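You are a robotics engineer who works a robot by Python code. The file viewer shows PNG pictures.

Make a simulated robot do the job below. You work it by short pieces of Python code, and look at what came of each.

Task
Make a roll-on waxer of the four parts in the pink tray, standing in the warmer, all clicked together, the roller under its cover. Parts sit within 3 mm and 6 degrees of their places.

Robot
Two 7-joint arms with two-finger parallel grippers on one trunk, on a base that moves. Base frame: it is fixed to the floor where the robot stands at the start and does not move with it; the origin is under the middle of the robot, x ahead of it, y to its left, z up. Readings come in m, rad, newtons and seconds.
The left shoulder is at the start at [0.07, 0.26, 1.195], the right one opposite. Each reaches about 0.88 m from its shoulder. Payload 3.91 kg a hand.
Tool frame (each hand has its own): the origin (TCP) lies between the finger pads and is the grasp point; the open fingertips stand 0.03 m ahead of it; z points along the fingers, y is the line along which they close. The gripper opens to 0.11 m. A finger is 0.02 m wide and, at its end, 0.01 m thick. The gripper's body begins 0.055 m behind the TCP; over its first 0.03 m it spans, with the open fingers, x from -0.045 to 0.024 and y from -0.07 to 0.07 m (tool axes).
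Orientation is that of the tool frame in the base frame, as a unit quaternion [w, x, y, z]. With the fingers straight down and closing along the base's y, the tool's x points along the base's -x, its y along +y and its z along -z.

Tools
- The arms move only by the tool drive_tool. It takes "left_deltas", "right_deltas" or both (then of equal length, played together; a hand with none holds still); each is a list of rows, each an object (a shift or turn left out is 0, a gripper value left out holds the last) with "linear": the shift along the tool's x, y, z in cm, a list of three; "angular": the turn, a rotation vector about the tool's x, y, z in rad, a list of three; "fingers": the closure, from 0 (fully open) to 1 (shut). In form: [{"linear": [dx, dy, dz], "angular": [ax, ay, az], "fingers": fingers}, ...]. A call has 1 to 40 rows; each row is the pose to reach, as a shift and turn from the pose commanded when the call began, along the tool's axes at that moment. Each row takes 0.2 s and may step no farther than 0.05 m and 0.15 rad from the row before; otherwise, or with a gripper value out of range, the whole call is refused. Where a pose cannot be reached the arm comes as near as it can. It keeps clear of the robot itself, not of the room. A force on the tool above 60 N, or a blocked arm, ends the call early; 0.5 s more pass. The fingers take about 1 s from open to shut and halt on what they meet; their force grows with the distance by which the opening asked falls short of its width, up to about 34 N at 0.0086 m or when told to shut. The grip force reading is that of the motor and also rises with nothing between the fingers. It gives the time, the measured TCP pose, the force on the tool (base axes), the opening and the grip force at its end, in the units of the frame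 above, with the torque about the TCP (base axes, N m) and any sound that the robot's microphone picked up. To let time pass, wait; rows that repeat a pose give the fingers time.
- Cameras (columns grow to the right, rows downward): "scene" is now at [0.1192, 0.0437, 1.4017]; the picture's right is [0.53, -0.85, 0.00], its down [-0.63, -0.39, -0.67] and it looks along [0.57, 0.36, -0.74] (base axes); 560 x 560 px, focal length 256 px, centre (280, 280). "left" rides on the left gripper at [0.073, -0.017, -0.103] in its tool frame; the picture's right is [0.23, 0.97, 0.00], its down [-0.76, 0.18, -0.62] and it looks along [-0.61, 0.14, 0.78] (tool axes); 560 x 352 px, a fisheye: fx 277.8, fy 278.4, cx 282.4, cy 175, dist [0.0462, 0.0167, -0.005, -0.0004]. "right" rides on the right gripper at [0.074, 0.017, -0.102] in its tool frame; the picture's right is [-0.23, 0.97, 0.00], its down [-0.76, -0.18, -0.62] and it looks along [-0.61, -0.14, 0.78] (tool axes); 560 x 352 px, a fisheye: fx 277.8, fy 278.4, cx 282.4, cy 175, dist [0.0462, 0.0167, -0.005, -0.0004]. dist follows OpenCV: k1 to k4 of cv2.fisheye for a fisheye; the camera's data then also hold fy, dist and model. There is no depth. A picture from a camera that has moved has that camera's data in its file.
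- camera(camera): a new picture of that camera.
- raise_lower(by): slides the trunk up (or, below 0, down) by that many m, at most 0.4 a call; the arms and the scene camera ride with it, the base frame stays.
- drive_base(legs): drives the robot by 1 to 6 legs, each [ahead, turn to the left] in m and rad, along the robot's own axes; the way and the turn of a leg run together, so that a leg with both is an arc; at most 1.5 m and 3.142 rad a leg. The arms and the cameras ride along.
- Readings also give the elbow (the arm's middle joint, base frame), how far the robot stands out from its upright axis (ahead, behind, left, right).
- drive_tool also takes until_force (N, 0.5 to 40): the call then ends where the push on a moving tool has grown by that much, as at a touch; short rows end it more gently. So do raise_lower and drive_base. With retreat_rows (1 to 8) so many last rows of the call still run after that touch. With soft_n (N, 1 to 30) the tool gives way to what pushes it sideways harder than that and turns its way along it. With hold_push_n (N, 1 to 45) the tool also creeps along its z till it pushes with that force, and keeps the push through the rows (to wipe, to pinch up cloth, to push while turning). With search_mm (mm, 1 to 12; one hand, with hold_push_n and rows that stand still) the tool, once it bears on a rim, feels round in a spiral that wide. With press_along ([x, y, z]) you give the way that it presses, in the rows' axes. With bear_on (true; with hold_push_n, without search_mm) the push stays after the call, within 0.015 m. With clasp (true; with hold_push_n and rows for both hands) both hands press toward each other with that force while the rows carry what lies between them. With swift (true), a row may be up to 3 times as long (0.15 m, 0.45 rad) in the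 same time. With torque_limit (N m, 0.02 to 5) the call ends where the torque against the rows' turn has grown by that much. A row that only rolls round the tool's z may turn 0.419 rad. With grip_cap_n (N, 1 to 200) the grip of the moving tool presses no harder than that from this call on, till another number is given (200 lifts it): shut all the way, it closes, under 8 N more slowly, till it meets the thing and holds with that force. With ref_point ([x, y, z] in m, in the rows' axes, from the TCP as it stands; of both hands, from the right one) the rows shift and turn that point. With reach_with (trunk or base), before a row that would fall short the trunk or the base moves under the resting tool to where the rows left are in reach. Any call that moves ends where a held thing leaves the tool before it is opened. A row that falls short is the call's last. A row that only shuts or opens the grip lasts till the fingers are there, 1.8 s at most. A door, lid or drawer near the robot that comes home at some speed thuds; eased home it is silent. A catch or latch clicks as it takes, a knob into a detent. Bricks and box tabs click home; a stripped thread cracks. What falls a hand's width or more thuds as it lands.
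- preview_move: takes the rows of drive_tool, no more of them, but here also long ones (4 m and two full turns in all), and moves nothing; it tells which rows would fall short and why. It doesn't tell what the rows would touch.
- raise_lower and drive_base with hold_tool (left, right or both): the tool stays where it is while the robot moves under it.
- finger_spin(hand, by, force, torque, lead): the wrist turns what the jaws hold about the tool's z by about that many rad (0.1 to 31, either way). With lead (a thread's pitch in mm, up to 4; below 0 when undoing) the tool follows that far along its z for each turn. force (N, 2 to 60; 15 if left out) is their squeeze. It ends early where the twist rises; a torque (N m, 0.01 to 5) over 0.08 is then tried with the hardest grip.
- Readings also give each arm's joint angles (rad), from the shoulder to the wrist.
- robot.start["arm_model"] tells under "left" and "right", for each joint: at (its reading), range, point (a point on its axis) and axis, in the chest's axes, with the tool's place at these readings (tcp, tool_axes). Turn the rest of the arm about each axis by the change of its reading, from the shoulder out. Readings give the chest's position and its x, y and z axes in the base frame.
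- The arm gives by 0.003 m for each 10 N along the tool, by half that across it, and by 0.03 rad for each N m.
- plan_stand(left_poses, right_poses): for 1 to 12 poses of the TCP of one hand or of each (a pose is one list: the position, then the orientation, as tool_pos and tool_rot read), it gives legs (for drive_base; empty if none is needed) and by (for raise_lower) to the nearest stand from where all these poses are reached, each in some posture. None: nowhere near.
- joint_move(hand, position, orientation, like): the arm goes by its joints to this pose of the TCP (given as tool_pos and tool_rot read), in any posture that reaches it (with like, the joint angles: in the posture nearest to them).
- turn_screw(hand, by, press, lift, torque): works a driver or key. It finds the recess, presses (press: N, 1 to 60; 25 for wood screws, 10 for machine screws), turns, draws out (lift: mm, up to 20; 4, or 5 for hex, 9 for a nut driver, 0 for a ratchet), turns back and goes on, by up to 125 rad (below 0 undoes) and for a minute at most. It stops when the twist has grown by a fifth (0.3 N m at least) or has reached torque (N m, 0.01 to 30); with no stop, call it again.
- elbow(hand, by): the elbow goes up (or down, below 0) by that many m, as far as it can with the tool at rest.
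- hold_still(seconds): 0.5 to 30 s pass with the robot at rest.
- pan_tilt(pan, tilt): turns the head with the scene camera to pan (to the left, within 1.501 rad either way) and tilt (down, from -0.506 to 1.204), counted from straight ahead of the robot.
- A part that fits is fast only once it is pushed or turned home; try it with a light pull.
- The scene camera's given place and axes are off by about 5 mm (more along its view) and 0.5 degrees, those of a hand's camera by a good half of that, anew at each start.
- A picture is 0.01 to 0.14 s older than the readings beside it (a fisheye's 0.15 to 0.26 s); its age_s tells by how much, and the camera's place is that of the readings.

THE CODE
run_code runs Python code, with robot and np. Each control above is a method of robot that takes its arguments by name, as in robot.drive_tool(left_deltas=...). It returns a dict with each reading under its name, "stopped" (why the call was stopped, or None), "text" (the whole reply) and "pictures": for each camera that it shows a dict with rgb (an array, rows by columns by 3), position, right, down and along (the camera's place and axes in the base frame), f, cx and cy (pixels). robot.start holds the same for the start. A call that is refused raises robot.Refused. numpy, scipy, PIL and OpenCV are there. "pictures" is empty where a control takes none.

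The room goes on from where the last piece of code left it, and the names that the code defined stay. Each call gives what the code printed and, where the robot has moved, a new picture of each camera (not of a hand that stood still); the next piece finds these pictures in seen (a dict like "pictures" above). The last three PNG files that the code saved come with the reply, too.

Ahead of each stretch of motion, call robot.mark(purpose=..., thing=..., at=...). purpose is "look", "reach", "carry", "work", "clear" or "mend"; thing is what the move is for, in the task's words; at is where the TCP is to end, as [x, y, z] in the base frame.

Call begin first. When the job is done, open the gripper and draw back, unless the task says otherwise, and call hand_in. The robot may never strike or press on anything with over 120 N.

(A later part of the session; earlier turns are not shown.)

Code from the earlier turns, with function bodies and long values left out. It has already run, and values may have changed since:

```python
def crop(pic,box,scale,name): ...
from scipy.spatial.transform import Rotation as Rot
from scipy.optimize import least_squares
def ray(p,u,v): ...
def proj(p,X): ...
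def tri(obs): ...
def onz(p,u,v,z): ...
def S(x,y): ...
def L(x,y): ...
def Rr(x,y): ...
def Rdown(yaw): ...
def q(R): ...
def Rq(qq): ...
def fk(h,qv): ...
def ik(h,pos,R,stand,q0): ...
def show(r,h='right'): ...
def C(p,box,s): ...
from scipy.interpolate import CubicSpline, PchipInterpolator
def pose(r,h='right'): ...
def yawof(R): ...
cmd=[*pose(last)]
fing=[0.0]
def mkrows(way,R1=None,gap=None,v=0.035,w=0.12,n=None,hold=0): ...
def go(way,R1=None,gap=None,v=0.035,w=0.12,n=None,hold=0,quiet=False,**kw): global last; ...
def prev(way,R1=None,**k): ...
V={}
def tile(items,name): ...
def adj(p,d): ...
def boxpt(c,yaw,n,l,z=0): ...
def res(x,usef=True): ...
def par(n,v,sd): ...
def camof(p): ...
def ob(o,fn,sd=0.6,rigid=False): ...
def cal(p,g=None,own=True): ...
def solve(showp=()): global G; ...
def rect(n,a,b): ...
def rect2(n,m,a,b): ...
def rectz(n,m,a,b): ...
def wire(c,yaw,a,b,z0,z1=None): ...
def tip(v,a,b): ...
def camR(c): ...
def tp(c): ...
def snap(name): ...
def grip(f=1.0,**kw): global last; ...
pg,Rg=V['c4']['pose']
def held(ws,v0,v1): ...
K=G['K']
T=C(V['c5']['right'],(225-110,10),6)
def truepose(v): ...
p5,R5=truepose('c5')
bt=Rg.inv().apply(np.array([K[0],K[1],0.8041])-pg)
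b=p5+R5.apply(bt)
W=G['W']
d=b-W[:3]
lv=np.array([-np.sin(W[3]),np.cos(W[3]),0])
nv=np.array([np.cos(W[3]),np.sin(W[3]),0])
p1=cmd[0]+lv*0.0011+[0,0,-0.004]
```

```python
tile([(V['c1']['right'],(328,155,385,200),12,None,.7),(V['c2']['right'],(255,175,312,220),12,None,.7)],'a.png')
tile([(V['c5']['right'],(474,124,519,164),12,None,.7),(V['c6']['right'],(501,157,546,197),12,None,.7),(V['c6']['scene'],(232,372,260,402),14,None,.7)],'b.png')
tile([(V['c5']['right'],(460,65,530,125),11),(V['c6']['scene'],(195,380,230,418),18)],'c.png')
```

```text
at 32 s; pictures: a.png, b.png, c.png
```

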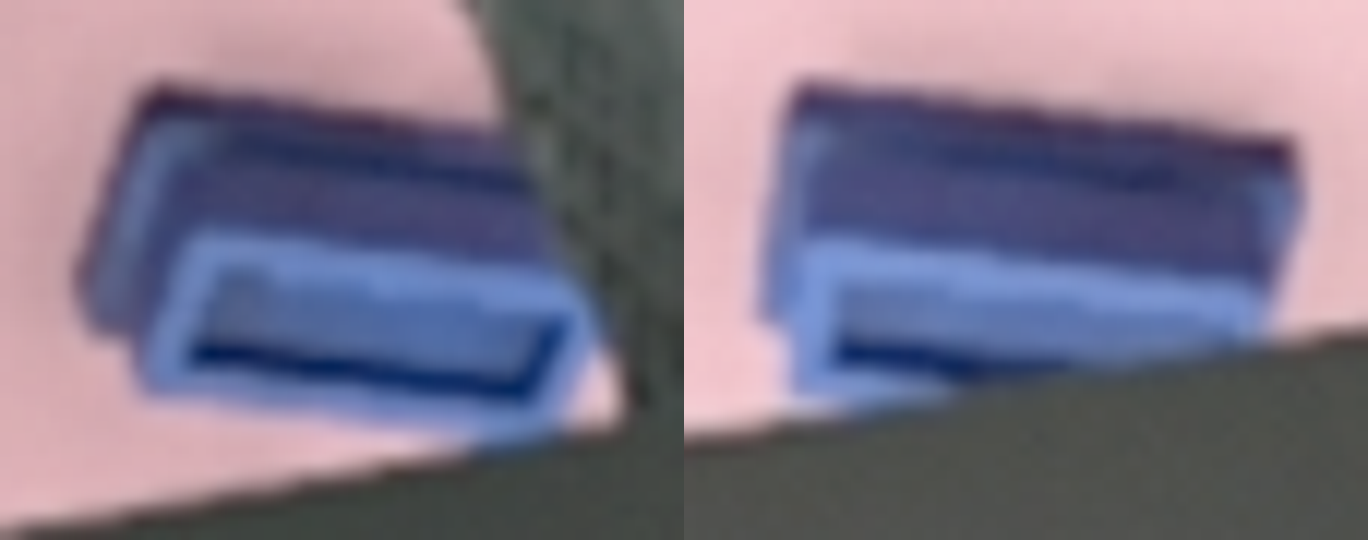

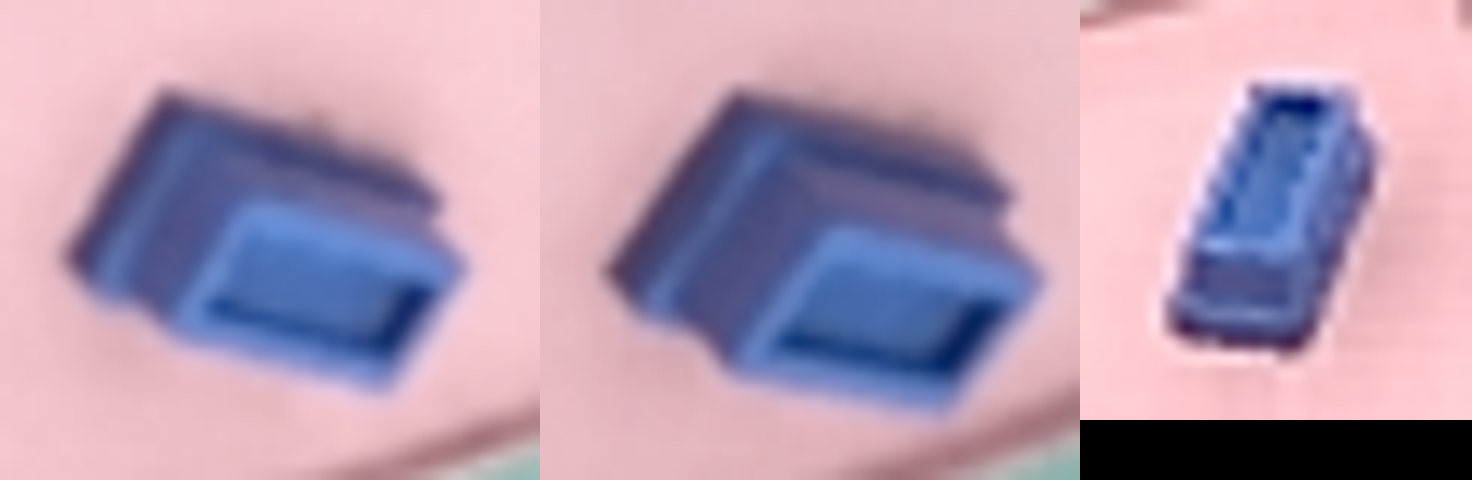

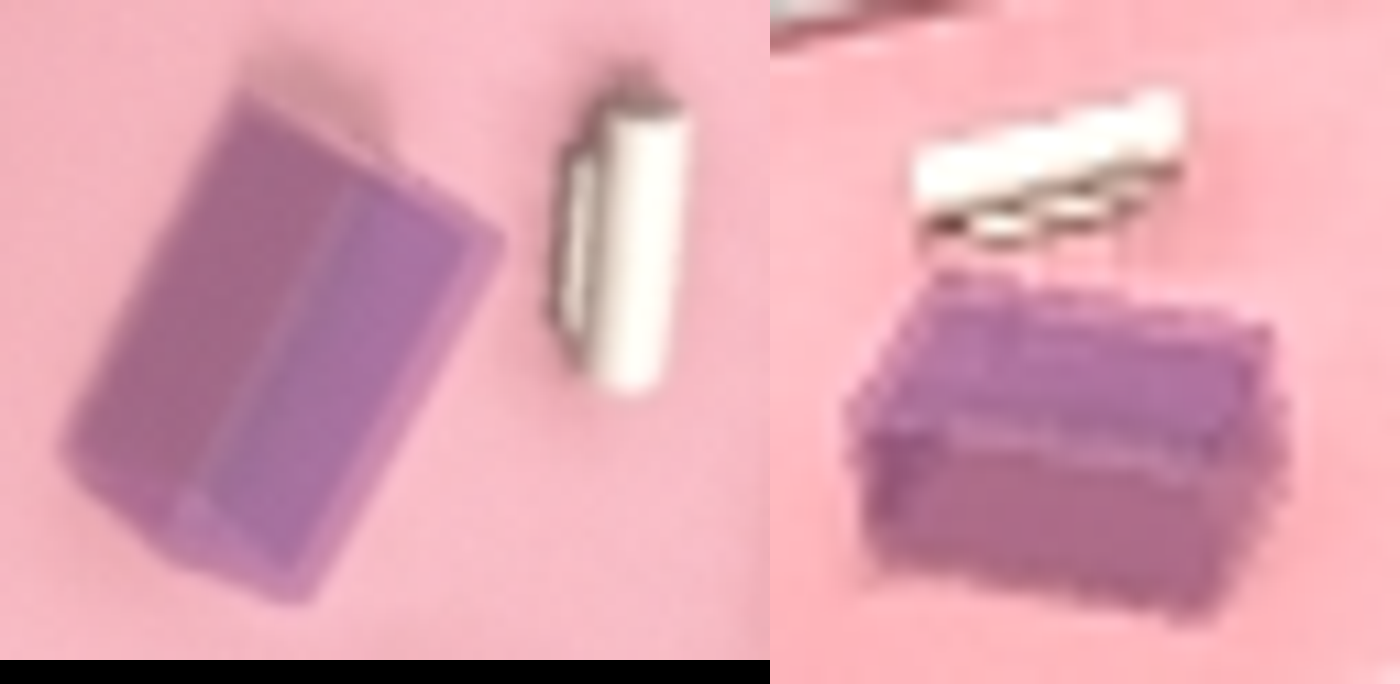

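```python
par('H',[.745,.235,.83,-1.57,.018,.044],1);par('Hp',[.012,.037],1);par('Hs',[.024,.05,.813],1)
def Hp(a,b): return lambda g: boxpt(g['H'][:3],g['H'][3],a*g['Hp'][0]/2,b*g['Hp'][1]/2)
def Hs(a,b,top=False): return lambda g: boxpt(np.r_[g['H'][:2],g['Hs'][2] if top else g['floor'][0]],g['H'][3],a*g['Hs'][0]/2,b*g['Hs'][1]/2)
T=C(V['c1']['right'],(328,155),12)
for o,f in [(T(192,228),rect('H',-1,-1)),(T(138,395),rect('H',1,-1)),(T(220,266),Hp(-1,-1)),(T(186,360),Hp(1,-1)),(T(530,405),Hp(1,1)),(T(570,315),Hp(-1,1)),(T(145,78),Hs(-1,-1)),(T(70,280),Hs(1,-1)),(T(152,115),Hs(-1,-1,1)),(T(88,330),Hs(1,-1,1))]: ob(o,f,.7)
T=C(V['c2']['right'],(255-57,175),12)
for o,f in [(T(803,232),rect('H',-1,-1)),(T(792,398),rect('H',1,-1)),(T(1275,288),rect('H',-1,1)),(T(835,360),Hp(1,-1)),(T(790,78),Hs(-1,-1)),(T(1298,138),Hs(-1,1)),(T(785,115),Hs(-1,-1,1)),(T(1303,182),Hs(-1,1,1))]: ob(o,f,.7)
T=C(V['c5']['right'],(474,124),12)
for o,f in [(T(243,195),rect('H',-1,-1)),(T(168,330),rect('H',1,-1)),(T(470,262),rect('H',-1,1)),(T(392,393),rect('H',1,1)),(T(165,85),Hs(-1,-1)),(T(62,258),Hs(1,-1))]: ob(o,f,.7)
T=C(V['c6']['right'],(501-45,157),12)
for o,f in [(T(830,220),rect('H',-1,-1)),(T(725,372),rect('H',1,-1)),(T(1048,275),rect('H',-1,1)),(T(950,415),rect('H',1,1)),(T(735,85),Hs(-1,-1)),(T(602,270),Hs(1,-1))]: ob(o,f,.7)
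T=C(V['c6']['right'],(205,10),4)
ob(T(180,289),rect('W',-1,1));ob(T(357,251),rect('W',1,1))
par('Cv',[.703,.31,.833,-.3,.024,.05],1)
T=C(V['c5']['right'],(460,65),11)
for o,f in [(T(510,235),rect('Cv',1,1)),(T(312,612),rect('Cv',1,-1)),(T(240,85),rectz('Cv','floor',-1,1)),(T(52,455),rectz('Cv','floor',-1,-1))]: ob(o,f,.8)
T=C(V['c1']['right'],(280-75,80),8)
for o,f in [(T(1008,228),rect('Cv',1,1)),(T(900,580),rect('Cv',1,-1)),(T(692,545),rect('Cv',-1,-1)),(T(778,180),rect('Cv',-1,1))]: ob(o,f,.8)
solve(['r','f','W','floor','H','Hp','Hs','Cv'])
print('roller',tri([C(V['c5']['right'],(460,65),11)(640,245),C(V['c6']['scene'],(195-770/18,380),18)(1050,160),L(488,515)]))
```

```text
rms 0.49 big []
r [ 0.0002  0.0041  0.0008 -0.0032  0.0027 -0.0018] +- [0.0003 0.001  0.0013 0.0025 0.0015 0.0012]
f [0.0095 0.0007 0.0304] +- [0.0001 0.0002 0.0016]
W [0.4162 0.3433 0.9061 0.2725 0.0246 0.0503] +- [0.0003 0.0004 0.0016 0.0037 0.0002 0.0002]
floor [0.8024] +- [0.0019]
H [ 0.7727  0.2337  0.8231 -1.6926  0.0223  0.048 ] +- [0.0006 0.0009 0.0019 0.0085 0.0006 0.0007]
Hp [0.0128 0.0395] +- [0.001  0.0009]
Hs [0.0284 0.0543 0.8096] +- [0.0007 0.0007 0.002 ]
Cv [ 0.702   0.3116  0.8296 -0.1496  0.0295  0.055 ] +- [0.0006 0.0009 0.0021 0.0121 0.0008 0.0008]
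roller (array([0.7778, 0.3322, 0.7974]), [0.0057, 0.002, 0.0052])
at 32 s; pictures: none, as the robot has not moved
```

```python
H=G['H']
robot.mark(purpose='clear',thing='wax cartridge',at=[W[0],W[1],0.99])
r=grip(1-0.04/0.11);snap('c8')
way=[cmd[0]+[0,0,0.04],[0.50,0.325,1.0],[0.70,0.255,0.925],[H[0],H[1],0.878]]
prev(way,Rdown(H[3]-np.pi/2))
def mkrows(way,R1=None,gap=None,v=0.035,w=0.12,n=None,hold=0):
    p0,R0=cmd; R1=R0 if R1 is None else R1
    pts=np.array([p0]+[np.array(x,float) for x in way]);d=np.r_[0,np.cumsum(np.linalg.norm(np.diff(pts,axis=0),axis=1)+1e-7)]
    sp=PchipInterpolator(d/d[-1],pts);rv=(R0.inv()*R1).as_rotvec()
    s0=d[1]/d[-1] if len(way)>2 else 0   # no turning during the first, lifting leg
    if n is None: n=int(max(2,np.ceil(1.25*d[-1]/v),np.ceil(1.25*np.linalg.norm(rv)/w/(1-s0))))
    tt=(np.arange(n)+.5)/n;vel=np.minimum(1,np.minimum(tt,1-tt)/0.2);s=np.cumsum(vel)/vel.sum()
    f1=fing[0] if gap is None else 1-gap/0.11
    rows=[]
    for si in list(s)+[1.0]*hold:
        row={'linear':(R0.inv().apply(sp(min(si,1))-p0)*100).tolist(),'angular':(rv*max(0,(si-s0)/(1-s0))).tolist()}
        if gap is not None: row['fingers']=float(np.clip(fing[0]+(f1-fing[0])*min(1,si*1.3),0,1))
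        rows.append(row)
    return rows,pts[-1],R1,f1
```

```text
t 32.4 stop None
  tool_pos [0.415, 0.3472, 0.9479]
  tool_rot [-0.001, 0.605, 0.796, 0.0]
  force [0.4, 1.0, -0.8]
  ft_torque [-0.01, -0.01, -0.02]
  finger_gap 0.0403
  grip_force 0.1
  joint angles [2.215, 0.494, -2.044, 2.293, -1.094, 0.328, -0.501]
  right joints allow a turn about the tool's z of: [3.491, -2.443]
  robot x, y, heading: [0.0755, 0.0492, 1.166]
  chest position: [0.075, 0.0497, 1.1051]
c8 tool [0.415  0.3458 0.9479] yaw -1.3003 off cmd mm [-0.6  1.4 -0.9] mrad [-5.3  2.2  1.8]
every row is in reach
at 32 s; pictures: scene, right
```

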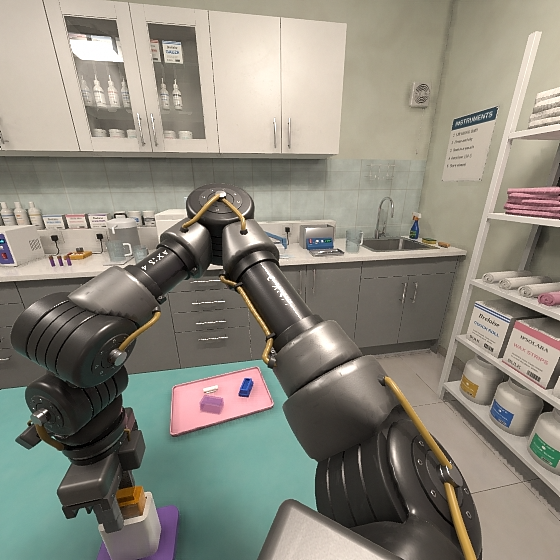

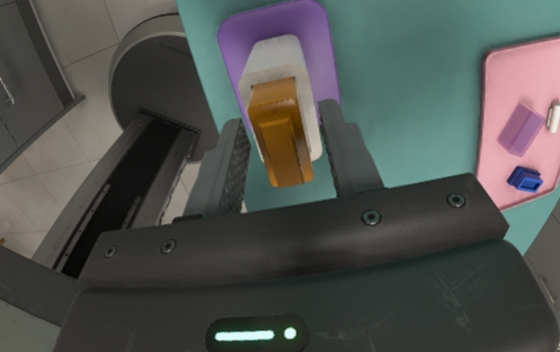

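```python
robot.mark(purpose='reach',thing='roller head',at=[H[0],H[1],0.842])
r=go(way,Rdown(H[3]-np.pi/2),gap=0.046,hold=2);snap('h1')
def wH():
    H=G['H'];return wire(H,H[3],H[4],H[5],H[2],G['Hs'][2])+wire(H,H[3],*G['Hp'],H[2])+wire(H,H[3],*G['Hs'],G['floor'][0])
tile([(V['h1']['right'],(225,40,335,175),6,None,.7),(cal(V['h1']['right']),(225,40,335,175),6,wH(),.7)],'a.png')
crop(V['h1']['right'],(0,0,560,352),2,'b.png')
tile([(V['c8']['right'],(230,60,335,200),8)],'c.png')
```

```text
t 37.5 stop None
  tool_pos [0.7735, 0.2383, 0.8771]
  tool_rot [-0.001, 0.998, -0.059, -0.001]
  force [-0.6, 0.8, -0.5]
  ft_torque [0.01, 0.01, 0.03]
  finger_gap 0.0462
  grip_force 0.0
  joint angles [2.241, 1.166, -2.428, 1.644, -1.326, 0.232, 0.113]
  right joints allow a turn about the tool's z of: [2.793, -3.142]
  robot x, y, heading: [0.0755, 0.0492, 1.166]
  chest position: [0.0754, 0.0493, 1.1048]
  err mm [ 0.8  4.6 -0.9] rot mrad [2.1 1.9 3.7]
h1 tool [0.7719 0.2371 0.8768] yaw 3.0228 off cmd mm [-0.8  3.4 -1.2] mrad [0.8 1.9 3. ]
at 38 s; pictures: scene, right, a.png, b.png, c.png
```

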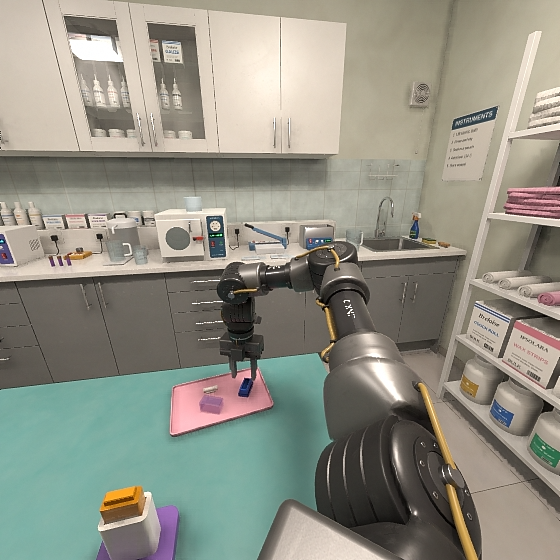

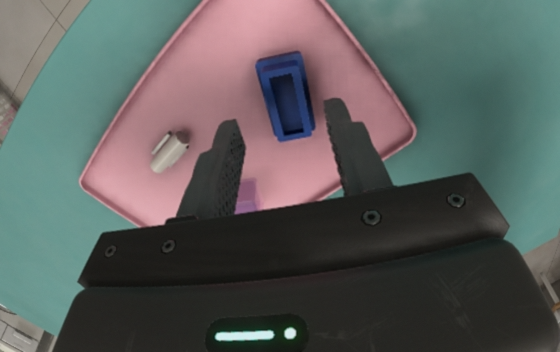

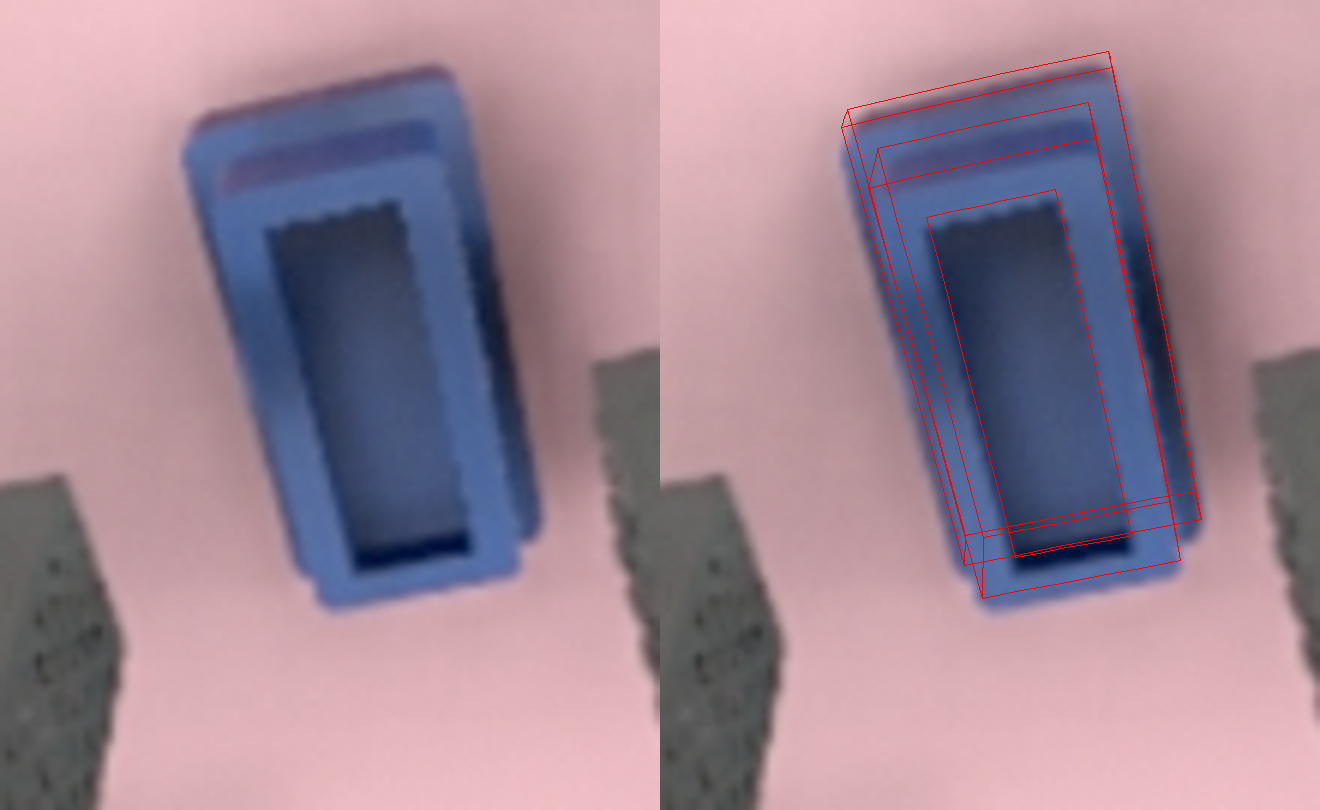

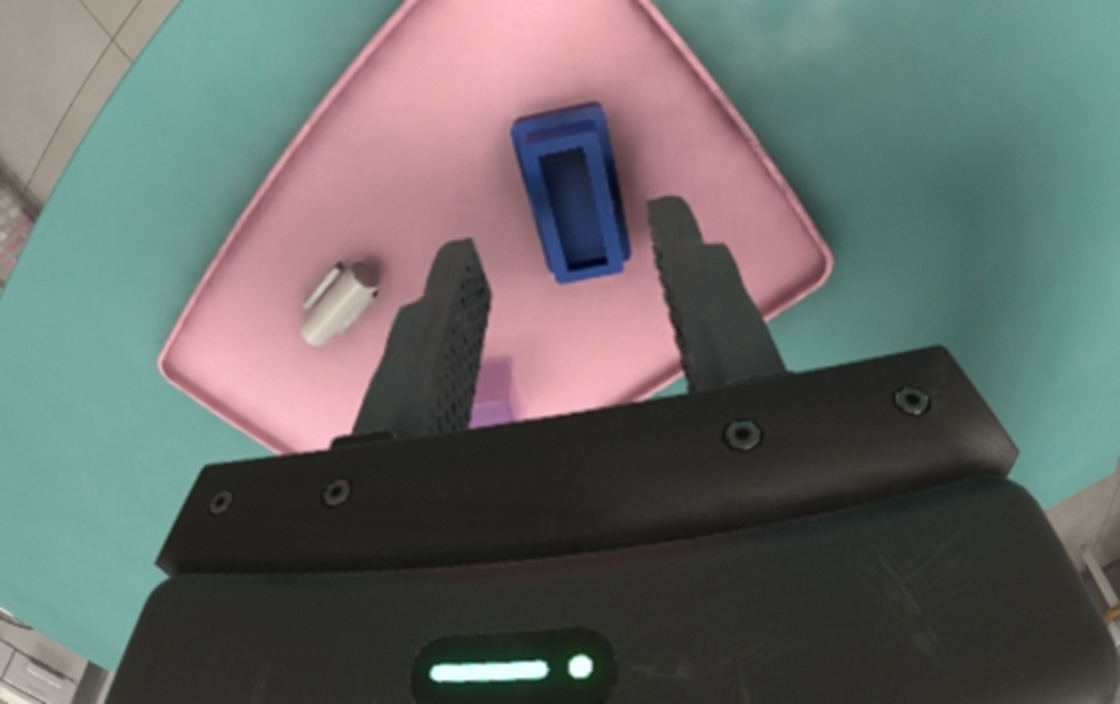

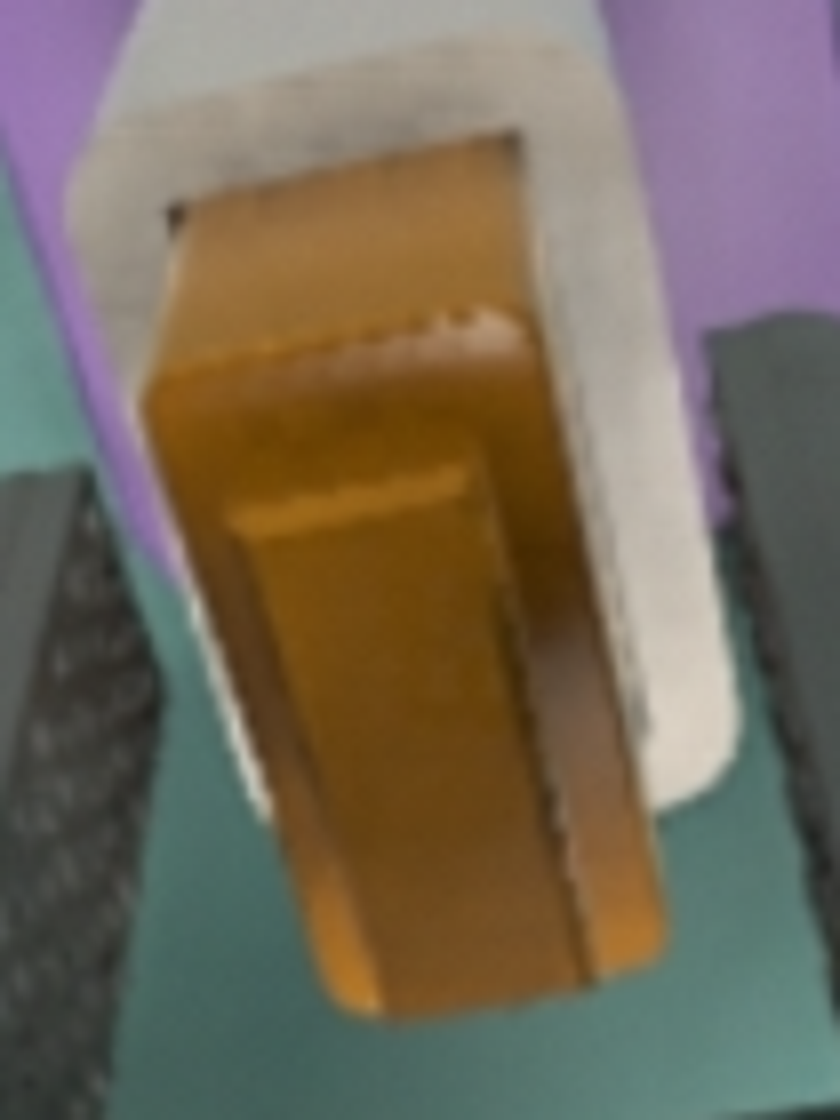

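```python
T=C(V['h1']['right'],(225,40),6)
for o,f in [(T(264,230),Hp(-1,1)),(T(402,200),Hp(1,1)),(T(473,552),Hp(1,-1)),(T(354,577),Hp(-1,-1))]: ob(o,f,.4)
for o,f in [(T(212,203),rect('H',-1,1)),(T(445,150),rect('H',1,1)),(T(524,575),rect('H',1,-1)),(T(321,617),rect('H',-1,-1)),(T(177,140),Hs(-1,1,1)),(T(458,78),Hs(1,1,1)),(T(547,535),Hs(1,-1,1))]: ob(o,f,.7)
par('Hd',[.818],1)
ob(T(468,528),lambda g: boxpt(np.r_[g['H'][:2],g['Hd'][0]],g['H'][3],g['Hp'][0]/2,-g['Hp'][1]/2),.5)
T=C(V['c8']['right'],(230,60),8)
ob(T(163,205),rect('W',-1,1));ob(T(524,127),rect('W',1,1));ob(T(650,738),rect('W',1,-1),1)
par('N',[.416,.344,.946,.27],1)
def Nn(a,b): return lambda g: boxpt(g['N'][:3],g['N'][3],a*g['Kn'][1]/2,b*g['Kn'][2]/2)
def Ns(a,b): return lambda g: boxpt(g['N'][:3],g['N'][3],a*g['K'][4]/2,b*g['K'][5]/2,g['K'][2]-g['Kn'][0])
for o,f in [(T(225,520),Nn(-1,1)),(T(470,465),Nn(1,1)),(T(388,1027),Nn(-1,-1)),(T(590,987),Nn(1,-1)),(T(135,385),Ns(-1,1)),(T(540,297),Ns(1,1)),(T(675,962),Ns(1,-1)),(T(328,1022),Ns(-1,-1))]: ob(o,f,1)
solve(['r','f','W','floor','H','Hp','Hs','Hd','N','K','Kn'])
print(truepose('h1')[0])
tile([(V['h1']['scene'],(90,478,165,545),9),(cal(V['h1']['scene']),(90,478,165,545),9,wire(G['N'],G['N'][3],G['Kn'][1],G['Kn'][2],G['N'][2])+wire(G['W'],G['W'][3],*G['W'][4:6],G['W'][2]))],'a.png')
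tile([(V['h1']['right'],(140,118,200,183),14)],'b.png')
```

```text
rms 0.51 big []
r [ 0.      0.0039  0.0006 -0.0045  0.0033 -0.0017] +- [0.0003 0.001  0.0013 0.0023 0.0013 0.0012]
f [0.0095 0.0008 0.0306] +- [0.0001 0.0002 0.0016]
W [0.416  0.3433 0.9066 0.2722 0.0247 0.0503] +- [0.0003 0.0003 0.0016 0.0035 0.0002 0.0002]
floor [0.8036] +- [0.0017]
H [ 0.7722  0.2339  0.8243 -1.6984  0.0226  0.0481] +- [0.0004 0.0005 0.0017 0.004  0.0004 0.0004]
Hp [0.0133 0.0401] +- [0.0002 0.0003]
Hs [0.029  0.0545 0.8109] +- [0.0004 0.0005 0.0018]
Hd [0.8188] +- [0.0018]
N [0.4158 0.3445 0.9451 0.2623] +- [0.0004 0.001  0.0021 0.0077]
K [0.7576 0.4069 0.909  0.2589 0.0233 0.0487] +- [0.0004 0.0005 0.0017 0.0068 0.0003 0.0004]
Kn [0.9173 0.0135 0.0375] +- [0.0017 0.0004 0.0005]
[0.7722 0.2371 0.8764]
at 38 s; pictures: a.png, b.png
```

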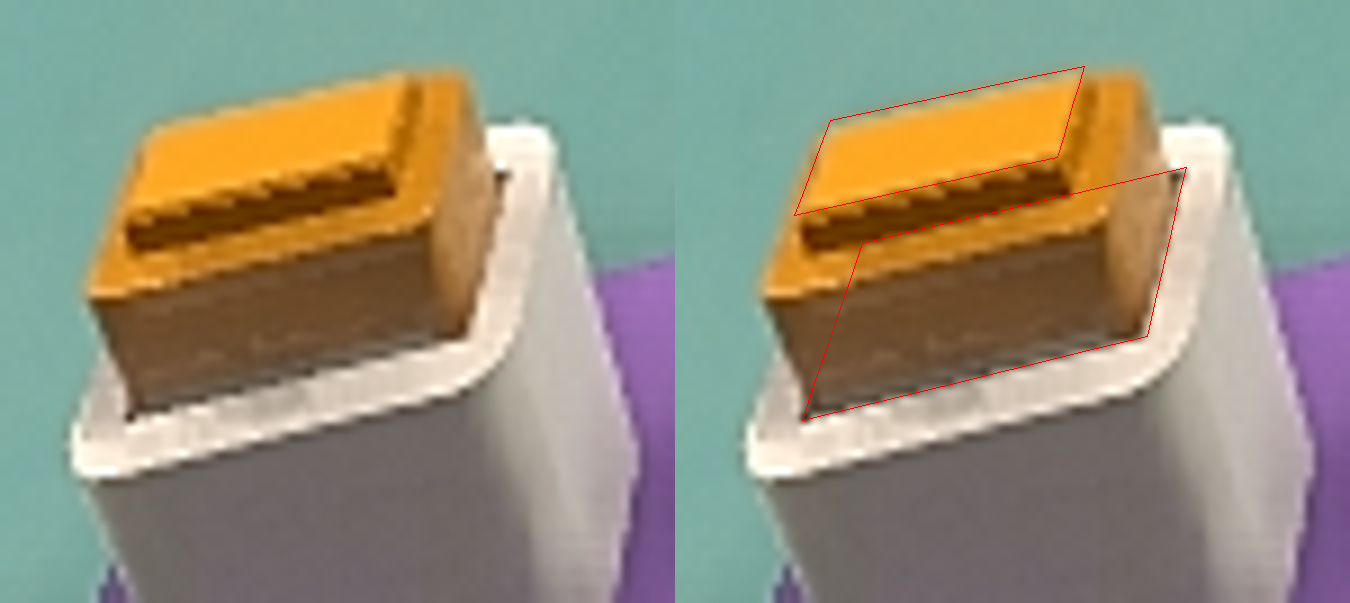

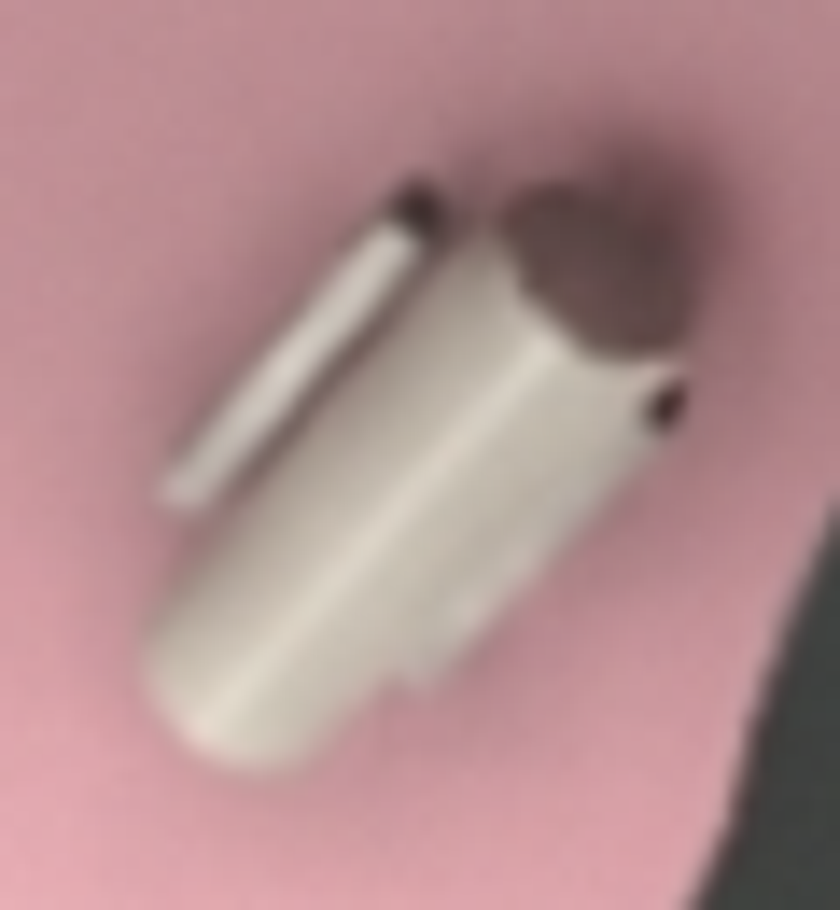

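```python
H=G['H'];cmd[0]=truepose('h1')[0]
tgt=np.array([H[0],H[1],0.844])
robot.mark(purpose='reach',thing='roller head',at=tgt.tolist())
r=go([tgt+[0,0.0005,0.018],tgt],Rdown(H[3]-np.pi/2-0.003),gap=0.035,v=0.012,hold=1);snap('h2')
if not r['stopped'] and np.linalg.norm(V['h2']['pose'][0]-tgt)<0.002:
    r=grip();snap('h3')
    tile([(cal(V['h2']['right']),(225,50,335,195),6,wH(),.7),(cal(V['h3']['right']),(225,50,335,195),6,wH(),.7)],'a.png')
```

```text
t 38.9 stop None
  tool_pos [0.7737, 0.2346, 0.8459]
  tool_rot [0.001, 0.998, -0.064, -0.002]
  force [0.5, -0.2, -0.6]
  ft_torque [0.0, 0.01, -0.04]
  finger_gap 0.0352
  grip_force 0.1
  joint angles [2.129, 1.192, -2.374, 1.642, -1.281, 0.178, 0.12]
  right joints allow a turn about the tool's z of: [2.793, -3.142]
  robot x, y, heading: [0.0755, 0.0492, 1.166]
  chest position: [0.0751, 0.0492, 1.1056]
  err mm [1.5 0.7 1.9] rot mrad [-1.7  4.1  2.5]
h2 tool [0.7723 0.2333 0.8454] yaw 3.0115 off cmd mm [ 0.1 -0.7  1.4] mrad [-1.4  0.9  0.5]
t 39.4 stop None
  tool_pos [0.7737, 0.2347, 0.8458]
  tool_rot [0.001, 0.998, -0.064, -0.002]
  force [-0.1, -1.0, 0.0]
  ft_torque [0.03, -0.01, 0.01]
  finger_gap 0.0216
  grip_force 33.7
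  joint angles [2.129, 1.19, -2.374, 1.642, -1.281, 0.178, 0.12]
  right joints allow a turn about the tool's z of: [2.793, -3.142]
  robot x, y, heading: [0.0755, 0.0492, 1.166]
  chest position: [0.0752, 0.0492, 1.1056]
h3 tool [0.7724 0.2335 0.8453] yaw 3.0115 off cmd mm [ 0.2 -0.5  1.3] mrad [-1.3  0.9  0.5]
at 39 s; pictures: scene, right, a.png
```

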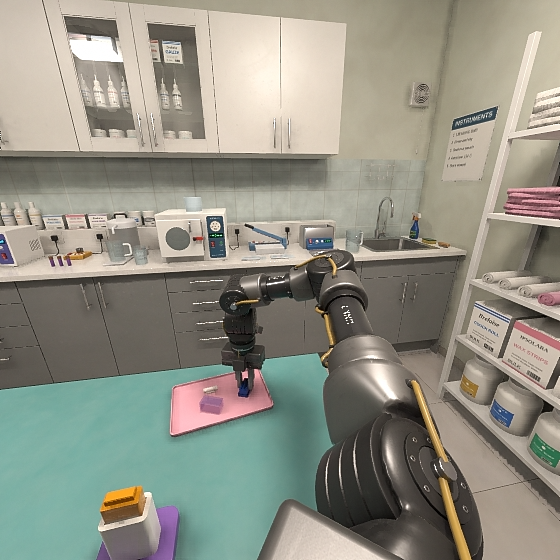

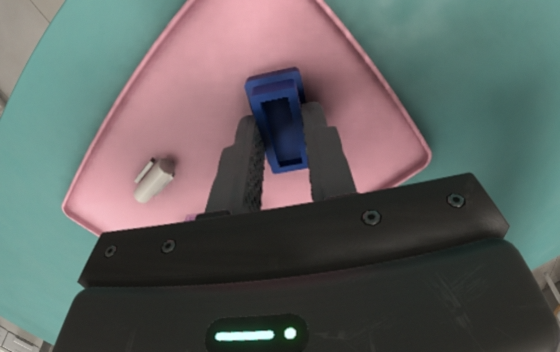

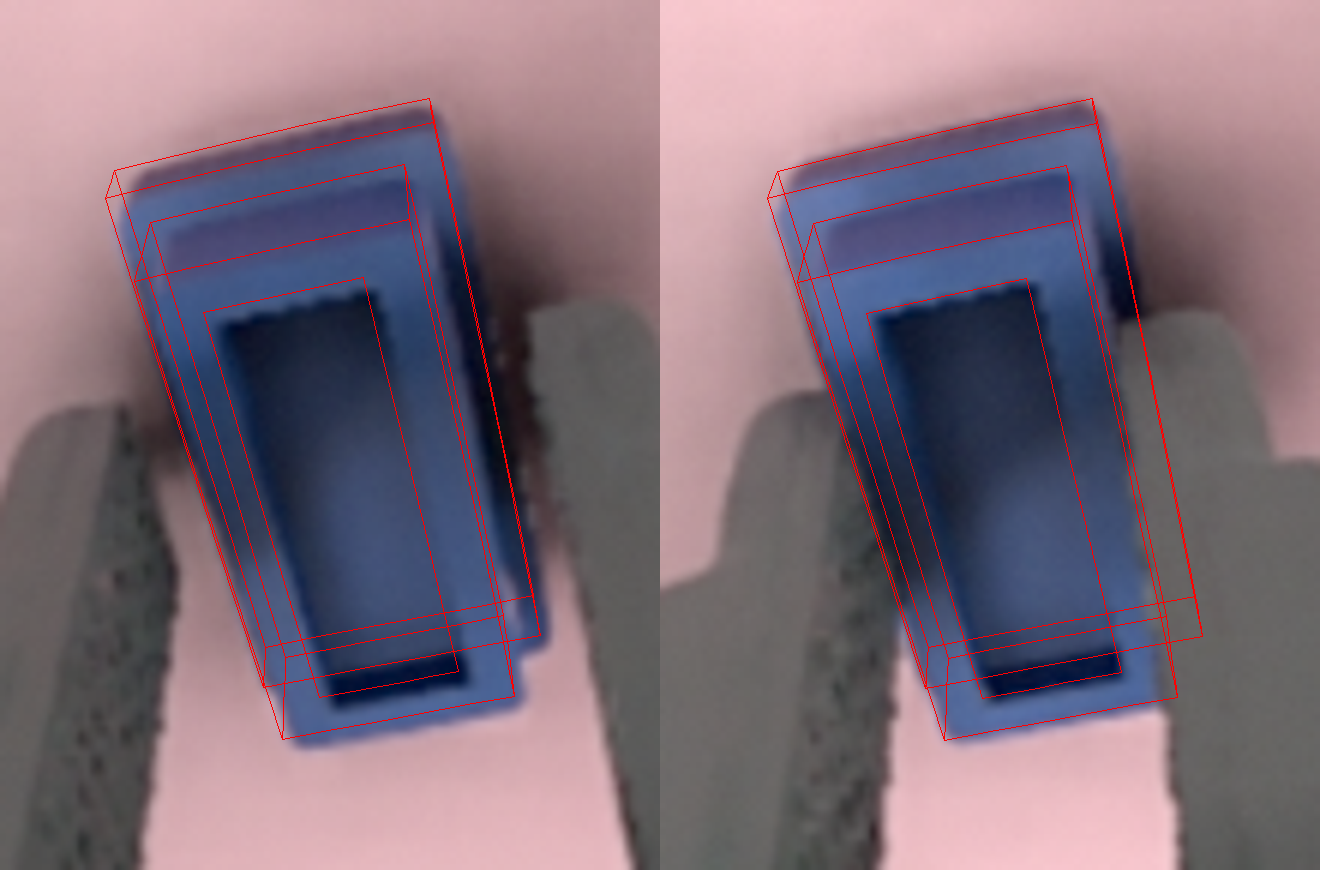

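```python
N=G['N'];W=G['W'];cmd[0]=V['h3']['pose'][0].copy()
tgt=np.array([0.4157,0.3443,0.996])
robot.mark(purpose='carry',thing='roller head',at=[0.4157,0.3443,0.978])
RW=Rot.from_rotvec([0.004,-0.002,0])*Rdown(0.268-np.pi/2-0.002)
r=go([cmd[0]+[0,0,0.03],[0.70,0.256,0.94],[0.50,0.319,1.008],tgt+[0,0.002,0]],RW,hold=2);snap('h4')
def wN():
    N=G['N'];K=G['K'];Kn=G['Kn'];zs=N[2]+K[2]-Kn[0]
    return wire(N,N[3],Kn[1],Kn[2],N[2])+wire(N,N[3],K[4],K[5],zs)+wire(G['W'],G['W'][3],*G['W'][4:6],G['W'][2])
ws=held(wH(),'h3','h4')+wN()
tile([(cal(V['h4']['right']),(225,30,335,195),6,ws,.7),(V['h4']['right'],(225,30,335,195),6,None,.7)],'a.png')
tile([(cal(V['h4']['scene']),(85,460,165,545),8,ws,.7),(V['h4']['scene'],(85,460,165,545),8,None,.7)],'b.png')
```

```text
t 44.3 stop None
  tool_pos [0.4156, 0.3461, 0.995]
  tool_rot [-0.002, 0.607, 0.794, 0.001]
  force [0.3, -0.3, -0.7]
  ft_torque [-0.02, 0.02, 0.02]
  finger_gap 0.0216
  grip_force 33.6
  joint angles [2.307, 0.518, -1.984, 2.267, -1.14, 0.466, -0.52]
  right joints allow a turn about the tool's z of: [3.491, -2.443]
  robot x, y, heading: [0.0755, 0.0492, 1.166]
  chest position: [0.0758, 0.0485, 1.1064]
  err mm [-0.1 -0.2 -1. ] rot mrad [ 0.   4.  -0.6]
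h4 tool [0.4158 0.3452 0.9963] yaw -1.3053 off cmd mm [ 0.1 -1.1  0.3] mrad [ 0.7  4.3 -0.5]
at 44 s; pictures: scene, right, a.png, b.png
```

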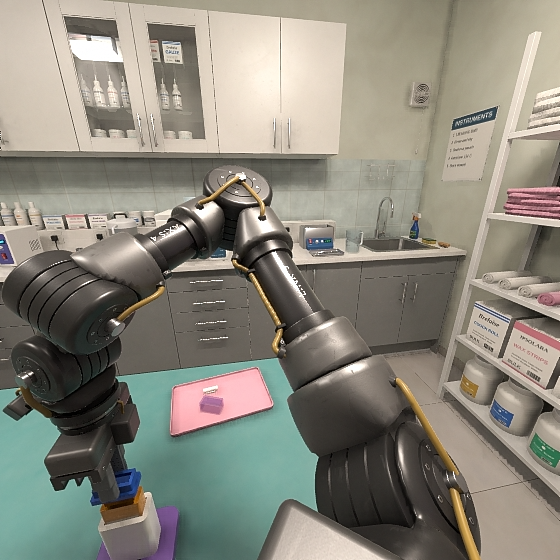

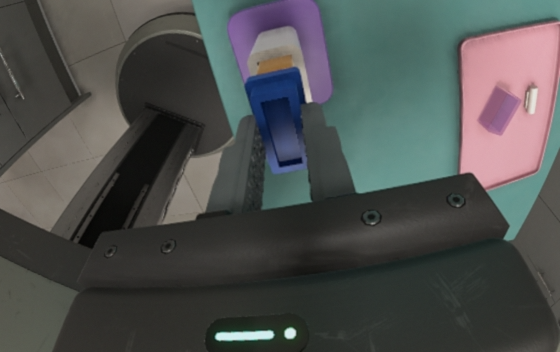

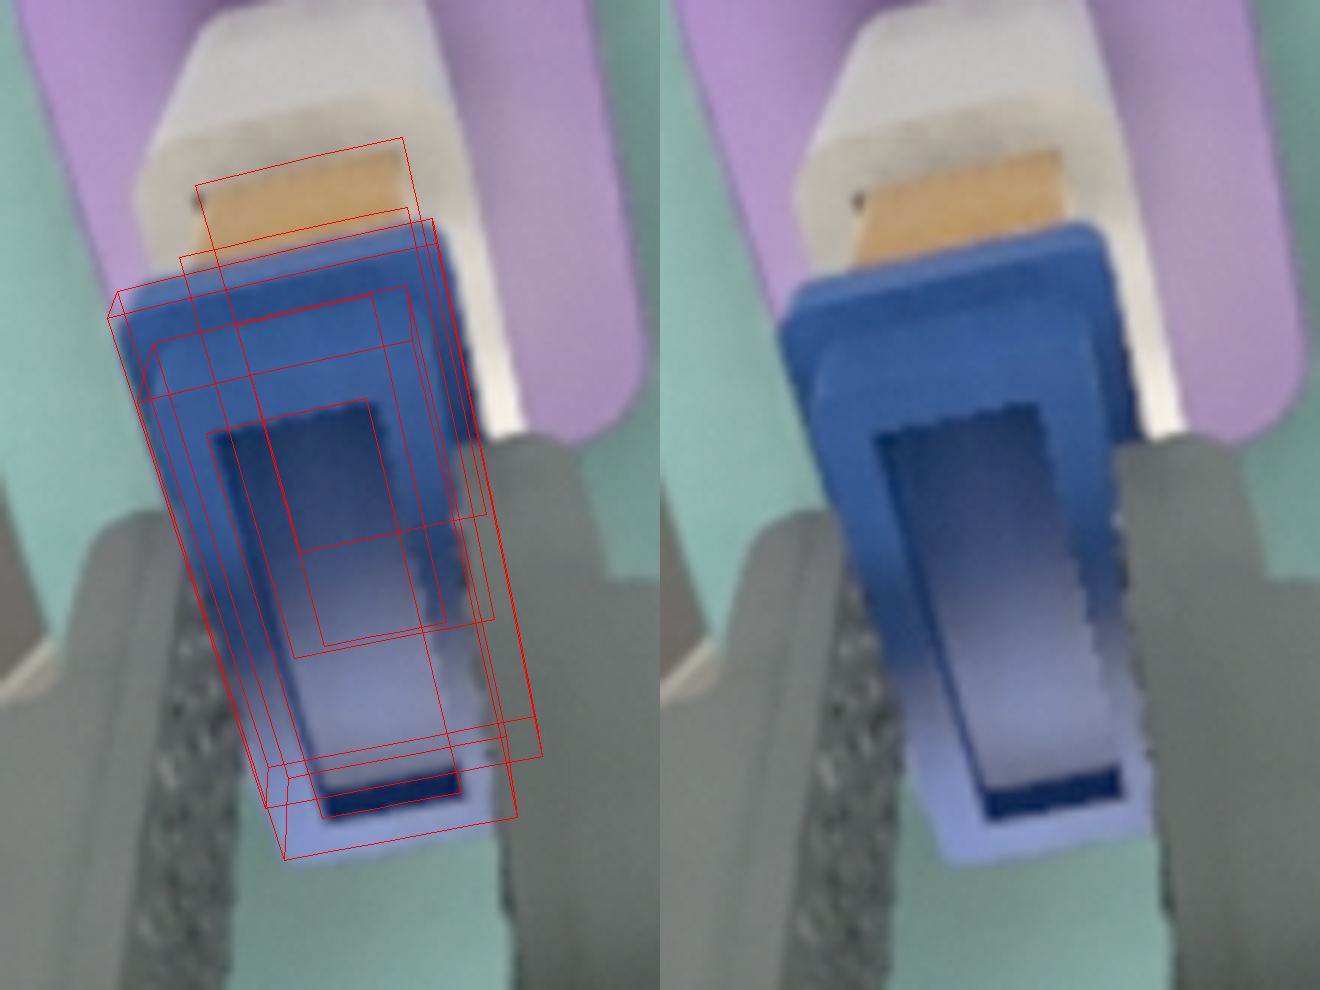

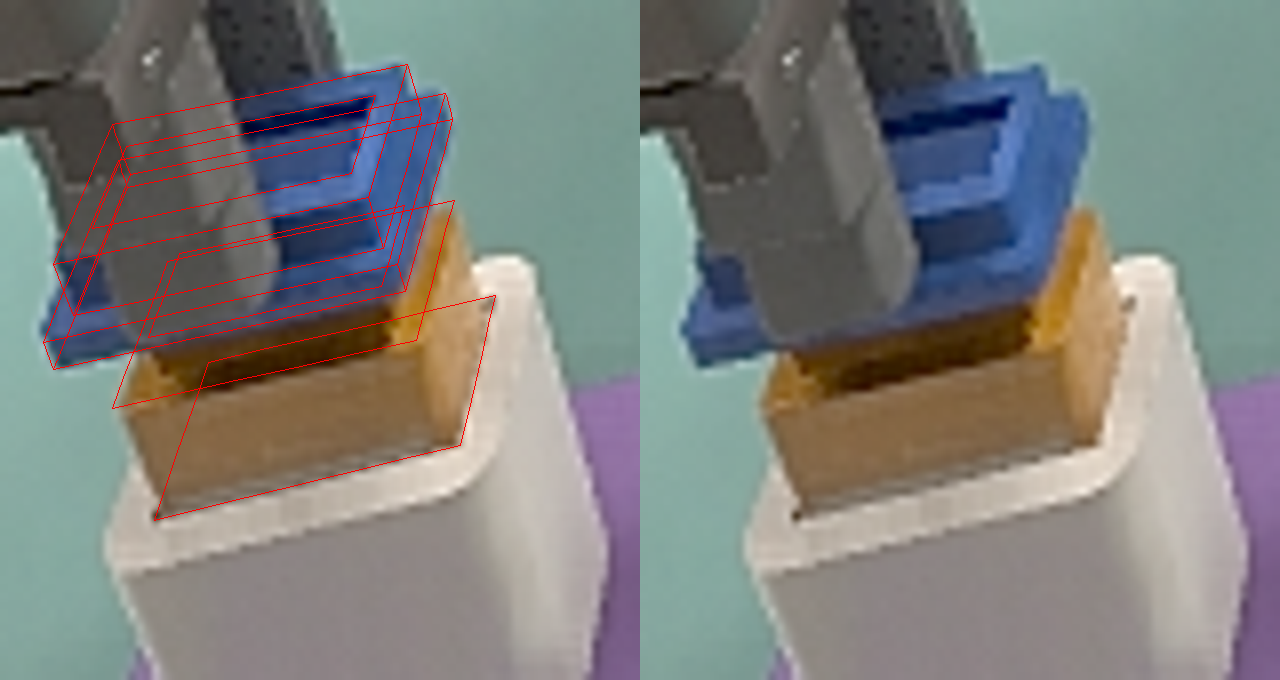

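```python
T=C(V['h4']['right'],(225-110,30),6)
ob(T(850,194),rect('W',-1,1),.4);ob(T(1063,148),rect('W',1,1),.5)
TS=C(V['h1']['scene'],(90,478),9)
for o,f in [(TS(128,420),rect('W',-1,1)),(TS(470,338),rect('W',-1,-1)),(TS(512,170),rect('W',1,-1)),(TS(80,302),Ns(-1,1)),(TS(427,228),Ns(-1,-1)),(TS(466,62),Ns(1,-1))]: ob(o,f,.4)
solve(['W','N'])
def inhand(v,obs,dims,z0,sdz=.0005):
    c=cal(V[v]['right'],own=False);p,R=V[v]['pose']
    def f(x):
        o=[]
        for (_,u,vv),(a,b) in obs:
            pt=np.array([x[0],x[1],x[2]])+Rot.from_euler('z',x[3]).apply([b*dims[1]/2,a*dims[0]/2,0])
            o+=list((proj(c,p+R.apply(pt))[0]-[u,vv])/.5)
        return o+[(x[2]-z0)/sdz]
    s=least_squares(f,[0,0,z0,0],x_scale=.001);print('in hand',s.x,s.fun.round(1));return s.x
ih=inhand('h4',[(T(872,435),(-1,1)),(T(1040,400),(1,1)),(T(1126,797),(1,-1)),(T(987,824),(-1,-1))],G['Hp'],0.021)
p4,R4=truepose('h4');b=p4+R4.apply([ih[0],ih[1],0.0417]);N=G['N']
d=Rot.from_euler('z',-W[3]).apply(b-N[:3]);print(p4,b,'n,l,z',d,'yaw',yawof(R4)+np.pi/2-ih[3])
```

```text
rms 0.52 big []
W [0.4159 0.3433 0.9067 0.2716 0.0247 0.0503] +- [0.0003 0.0003 0.0016 0.0033 0.0002 0.0002]
N [0.4156 0.344  0.9445 0.2622] +- [0.0003 0.0005 0.0017 0.0066]
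in hand [-0.0005  0.0001  0.0207  0.0071] [ 1.2  0.  -1.1  0.4  0.1  0.  -0.1 -0.7 -0.6]
[0.4161 0.3459 0.996 ] [0.4162 0.3457 0.9543] n,l,z [0.001  0.0015 0.0098] yaw 0.2586240935257451
at 44 s; pictures: none, as the robot has not moved
```

```python
robot.mark(purpose='carry',thing='roller head',at=[0.4157,0.3443,0.978])
p1=cmd[0]-0.0009*nv-0.0015*lv
r=go([p1+[0,0,-0.005],p1+[0,0,-0.021]],n=8,until_force=6);snap('h5')
tile([(V['h5']['right'],(225,30,335,195),5,None,.7),(V['h5']['scene'],(85,460,165,545),8,None,.7)],'a.png')
```

```text
t 46.2 stop stopped in row 7 (right hand): the force on the tool changed by as much as was asked; the commanded pose now lies on the row's line, as far along as the tool got
  tool_pos [0.415, 0.3446, 0.9836]
  tool_rot [-0.002, 0.607, 0.794, 0.0]
  force [0.1, 1.0, -1.1]
  ft_torque [0.02, -0.01, -0.02]
  finger_gap 0.0216
  grip_force 33.9
  joint angles [2.278, 0.517, -1.988, 2.285, -1.134, 0.429, -0.504]
  right joints allow a turn about the tool's z of: [3.491, -2.443]
  robot x, y, heading: [0.0755, 0.0492, 1.166]
  chest position: [0.0757, 0.0485, 1.1062]
  stopped in row 7 (right hand): the force on the tool changed by as much as was asked; the commanded pose now lies on the row's line, as far along as the tool got
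  err mm [-0.2 -0.   8.6] rot mrad [-1.6  5.2 -0.6]
h5 tool [0.4157 0.3439 0.9827] yaw -1.3054 off cmd mm [ 0.7 -0.7 -0.9] mrad [-0.1  5.9 -0.6]
at 46 s; pictures: scene, right, a.png
```

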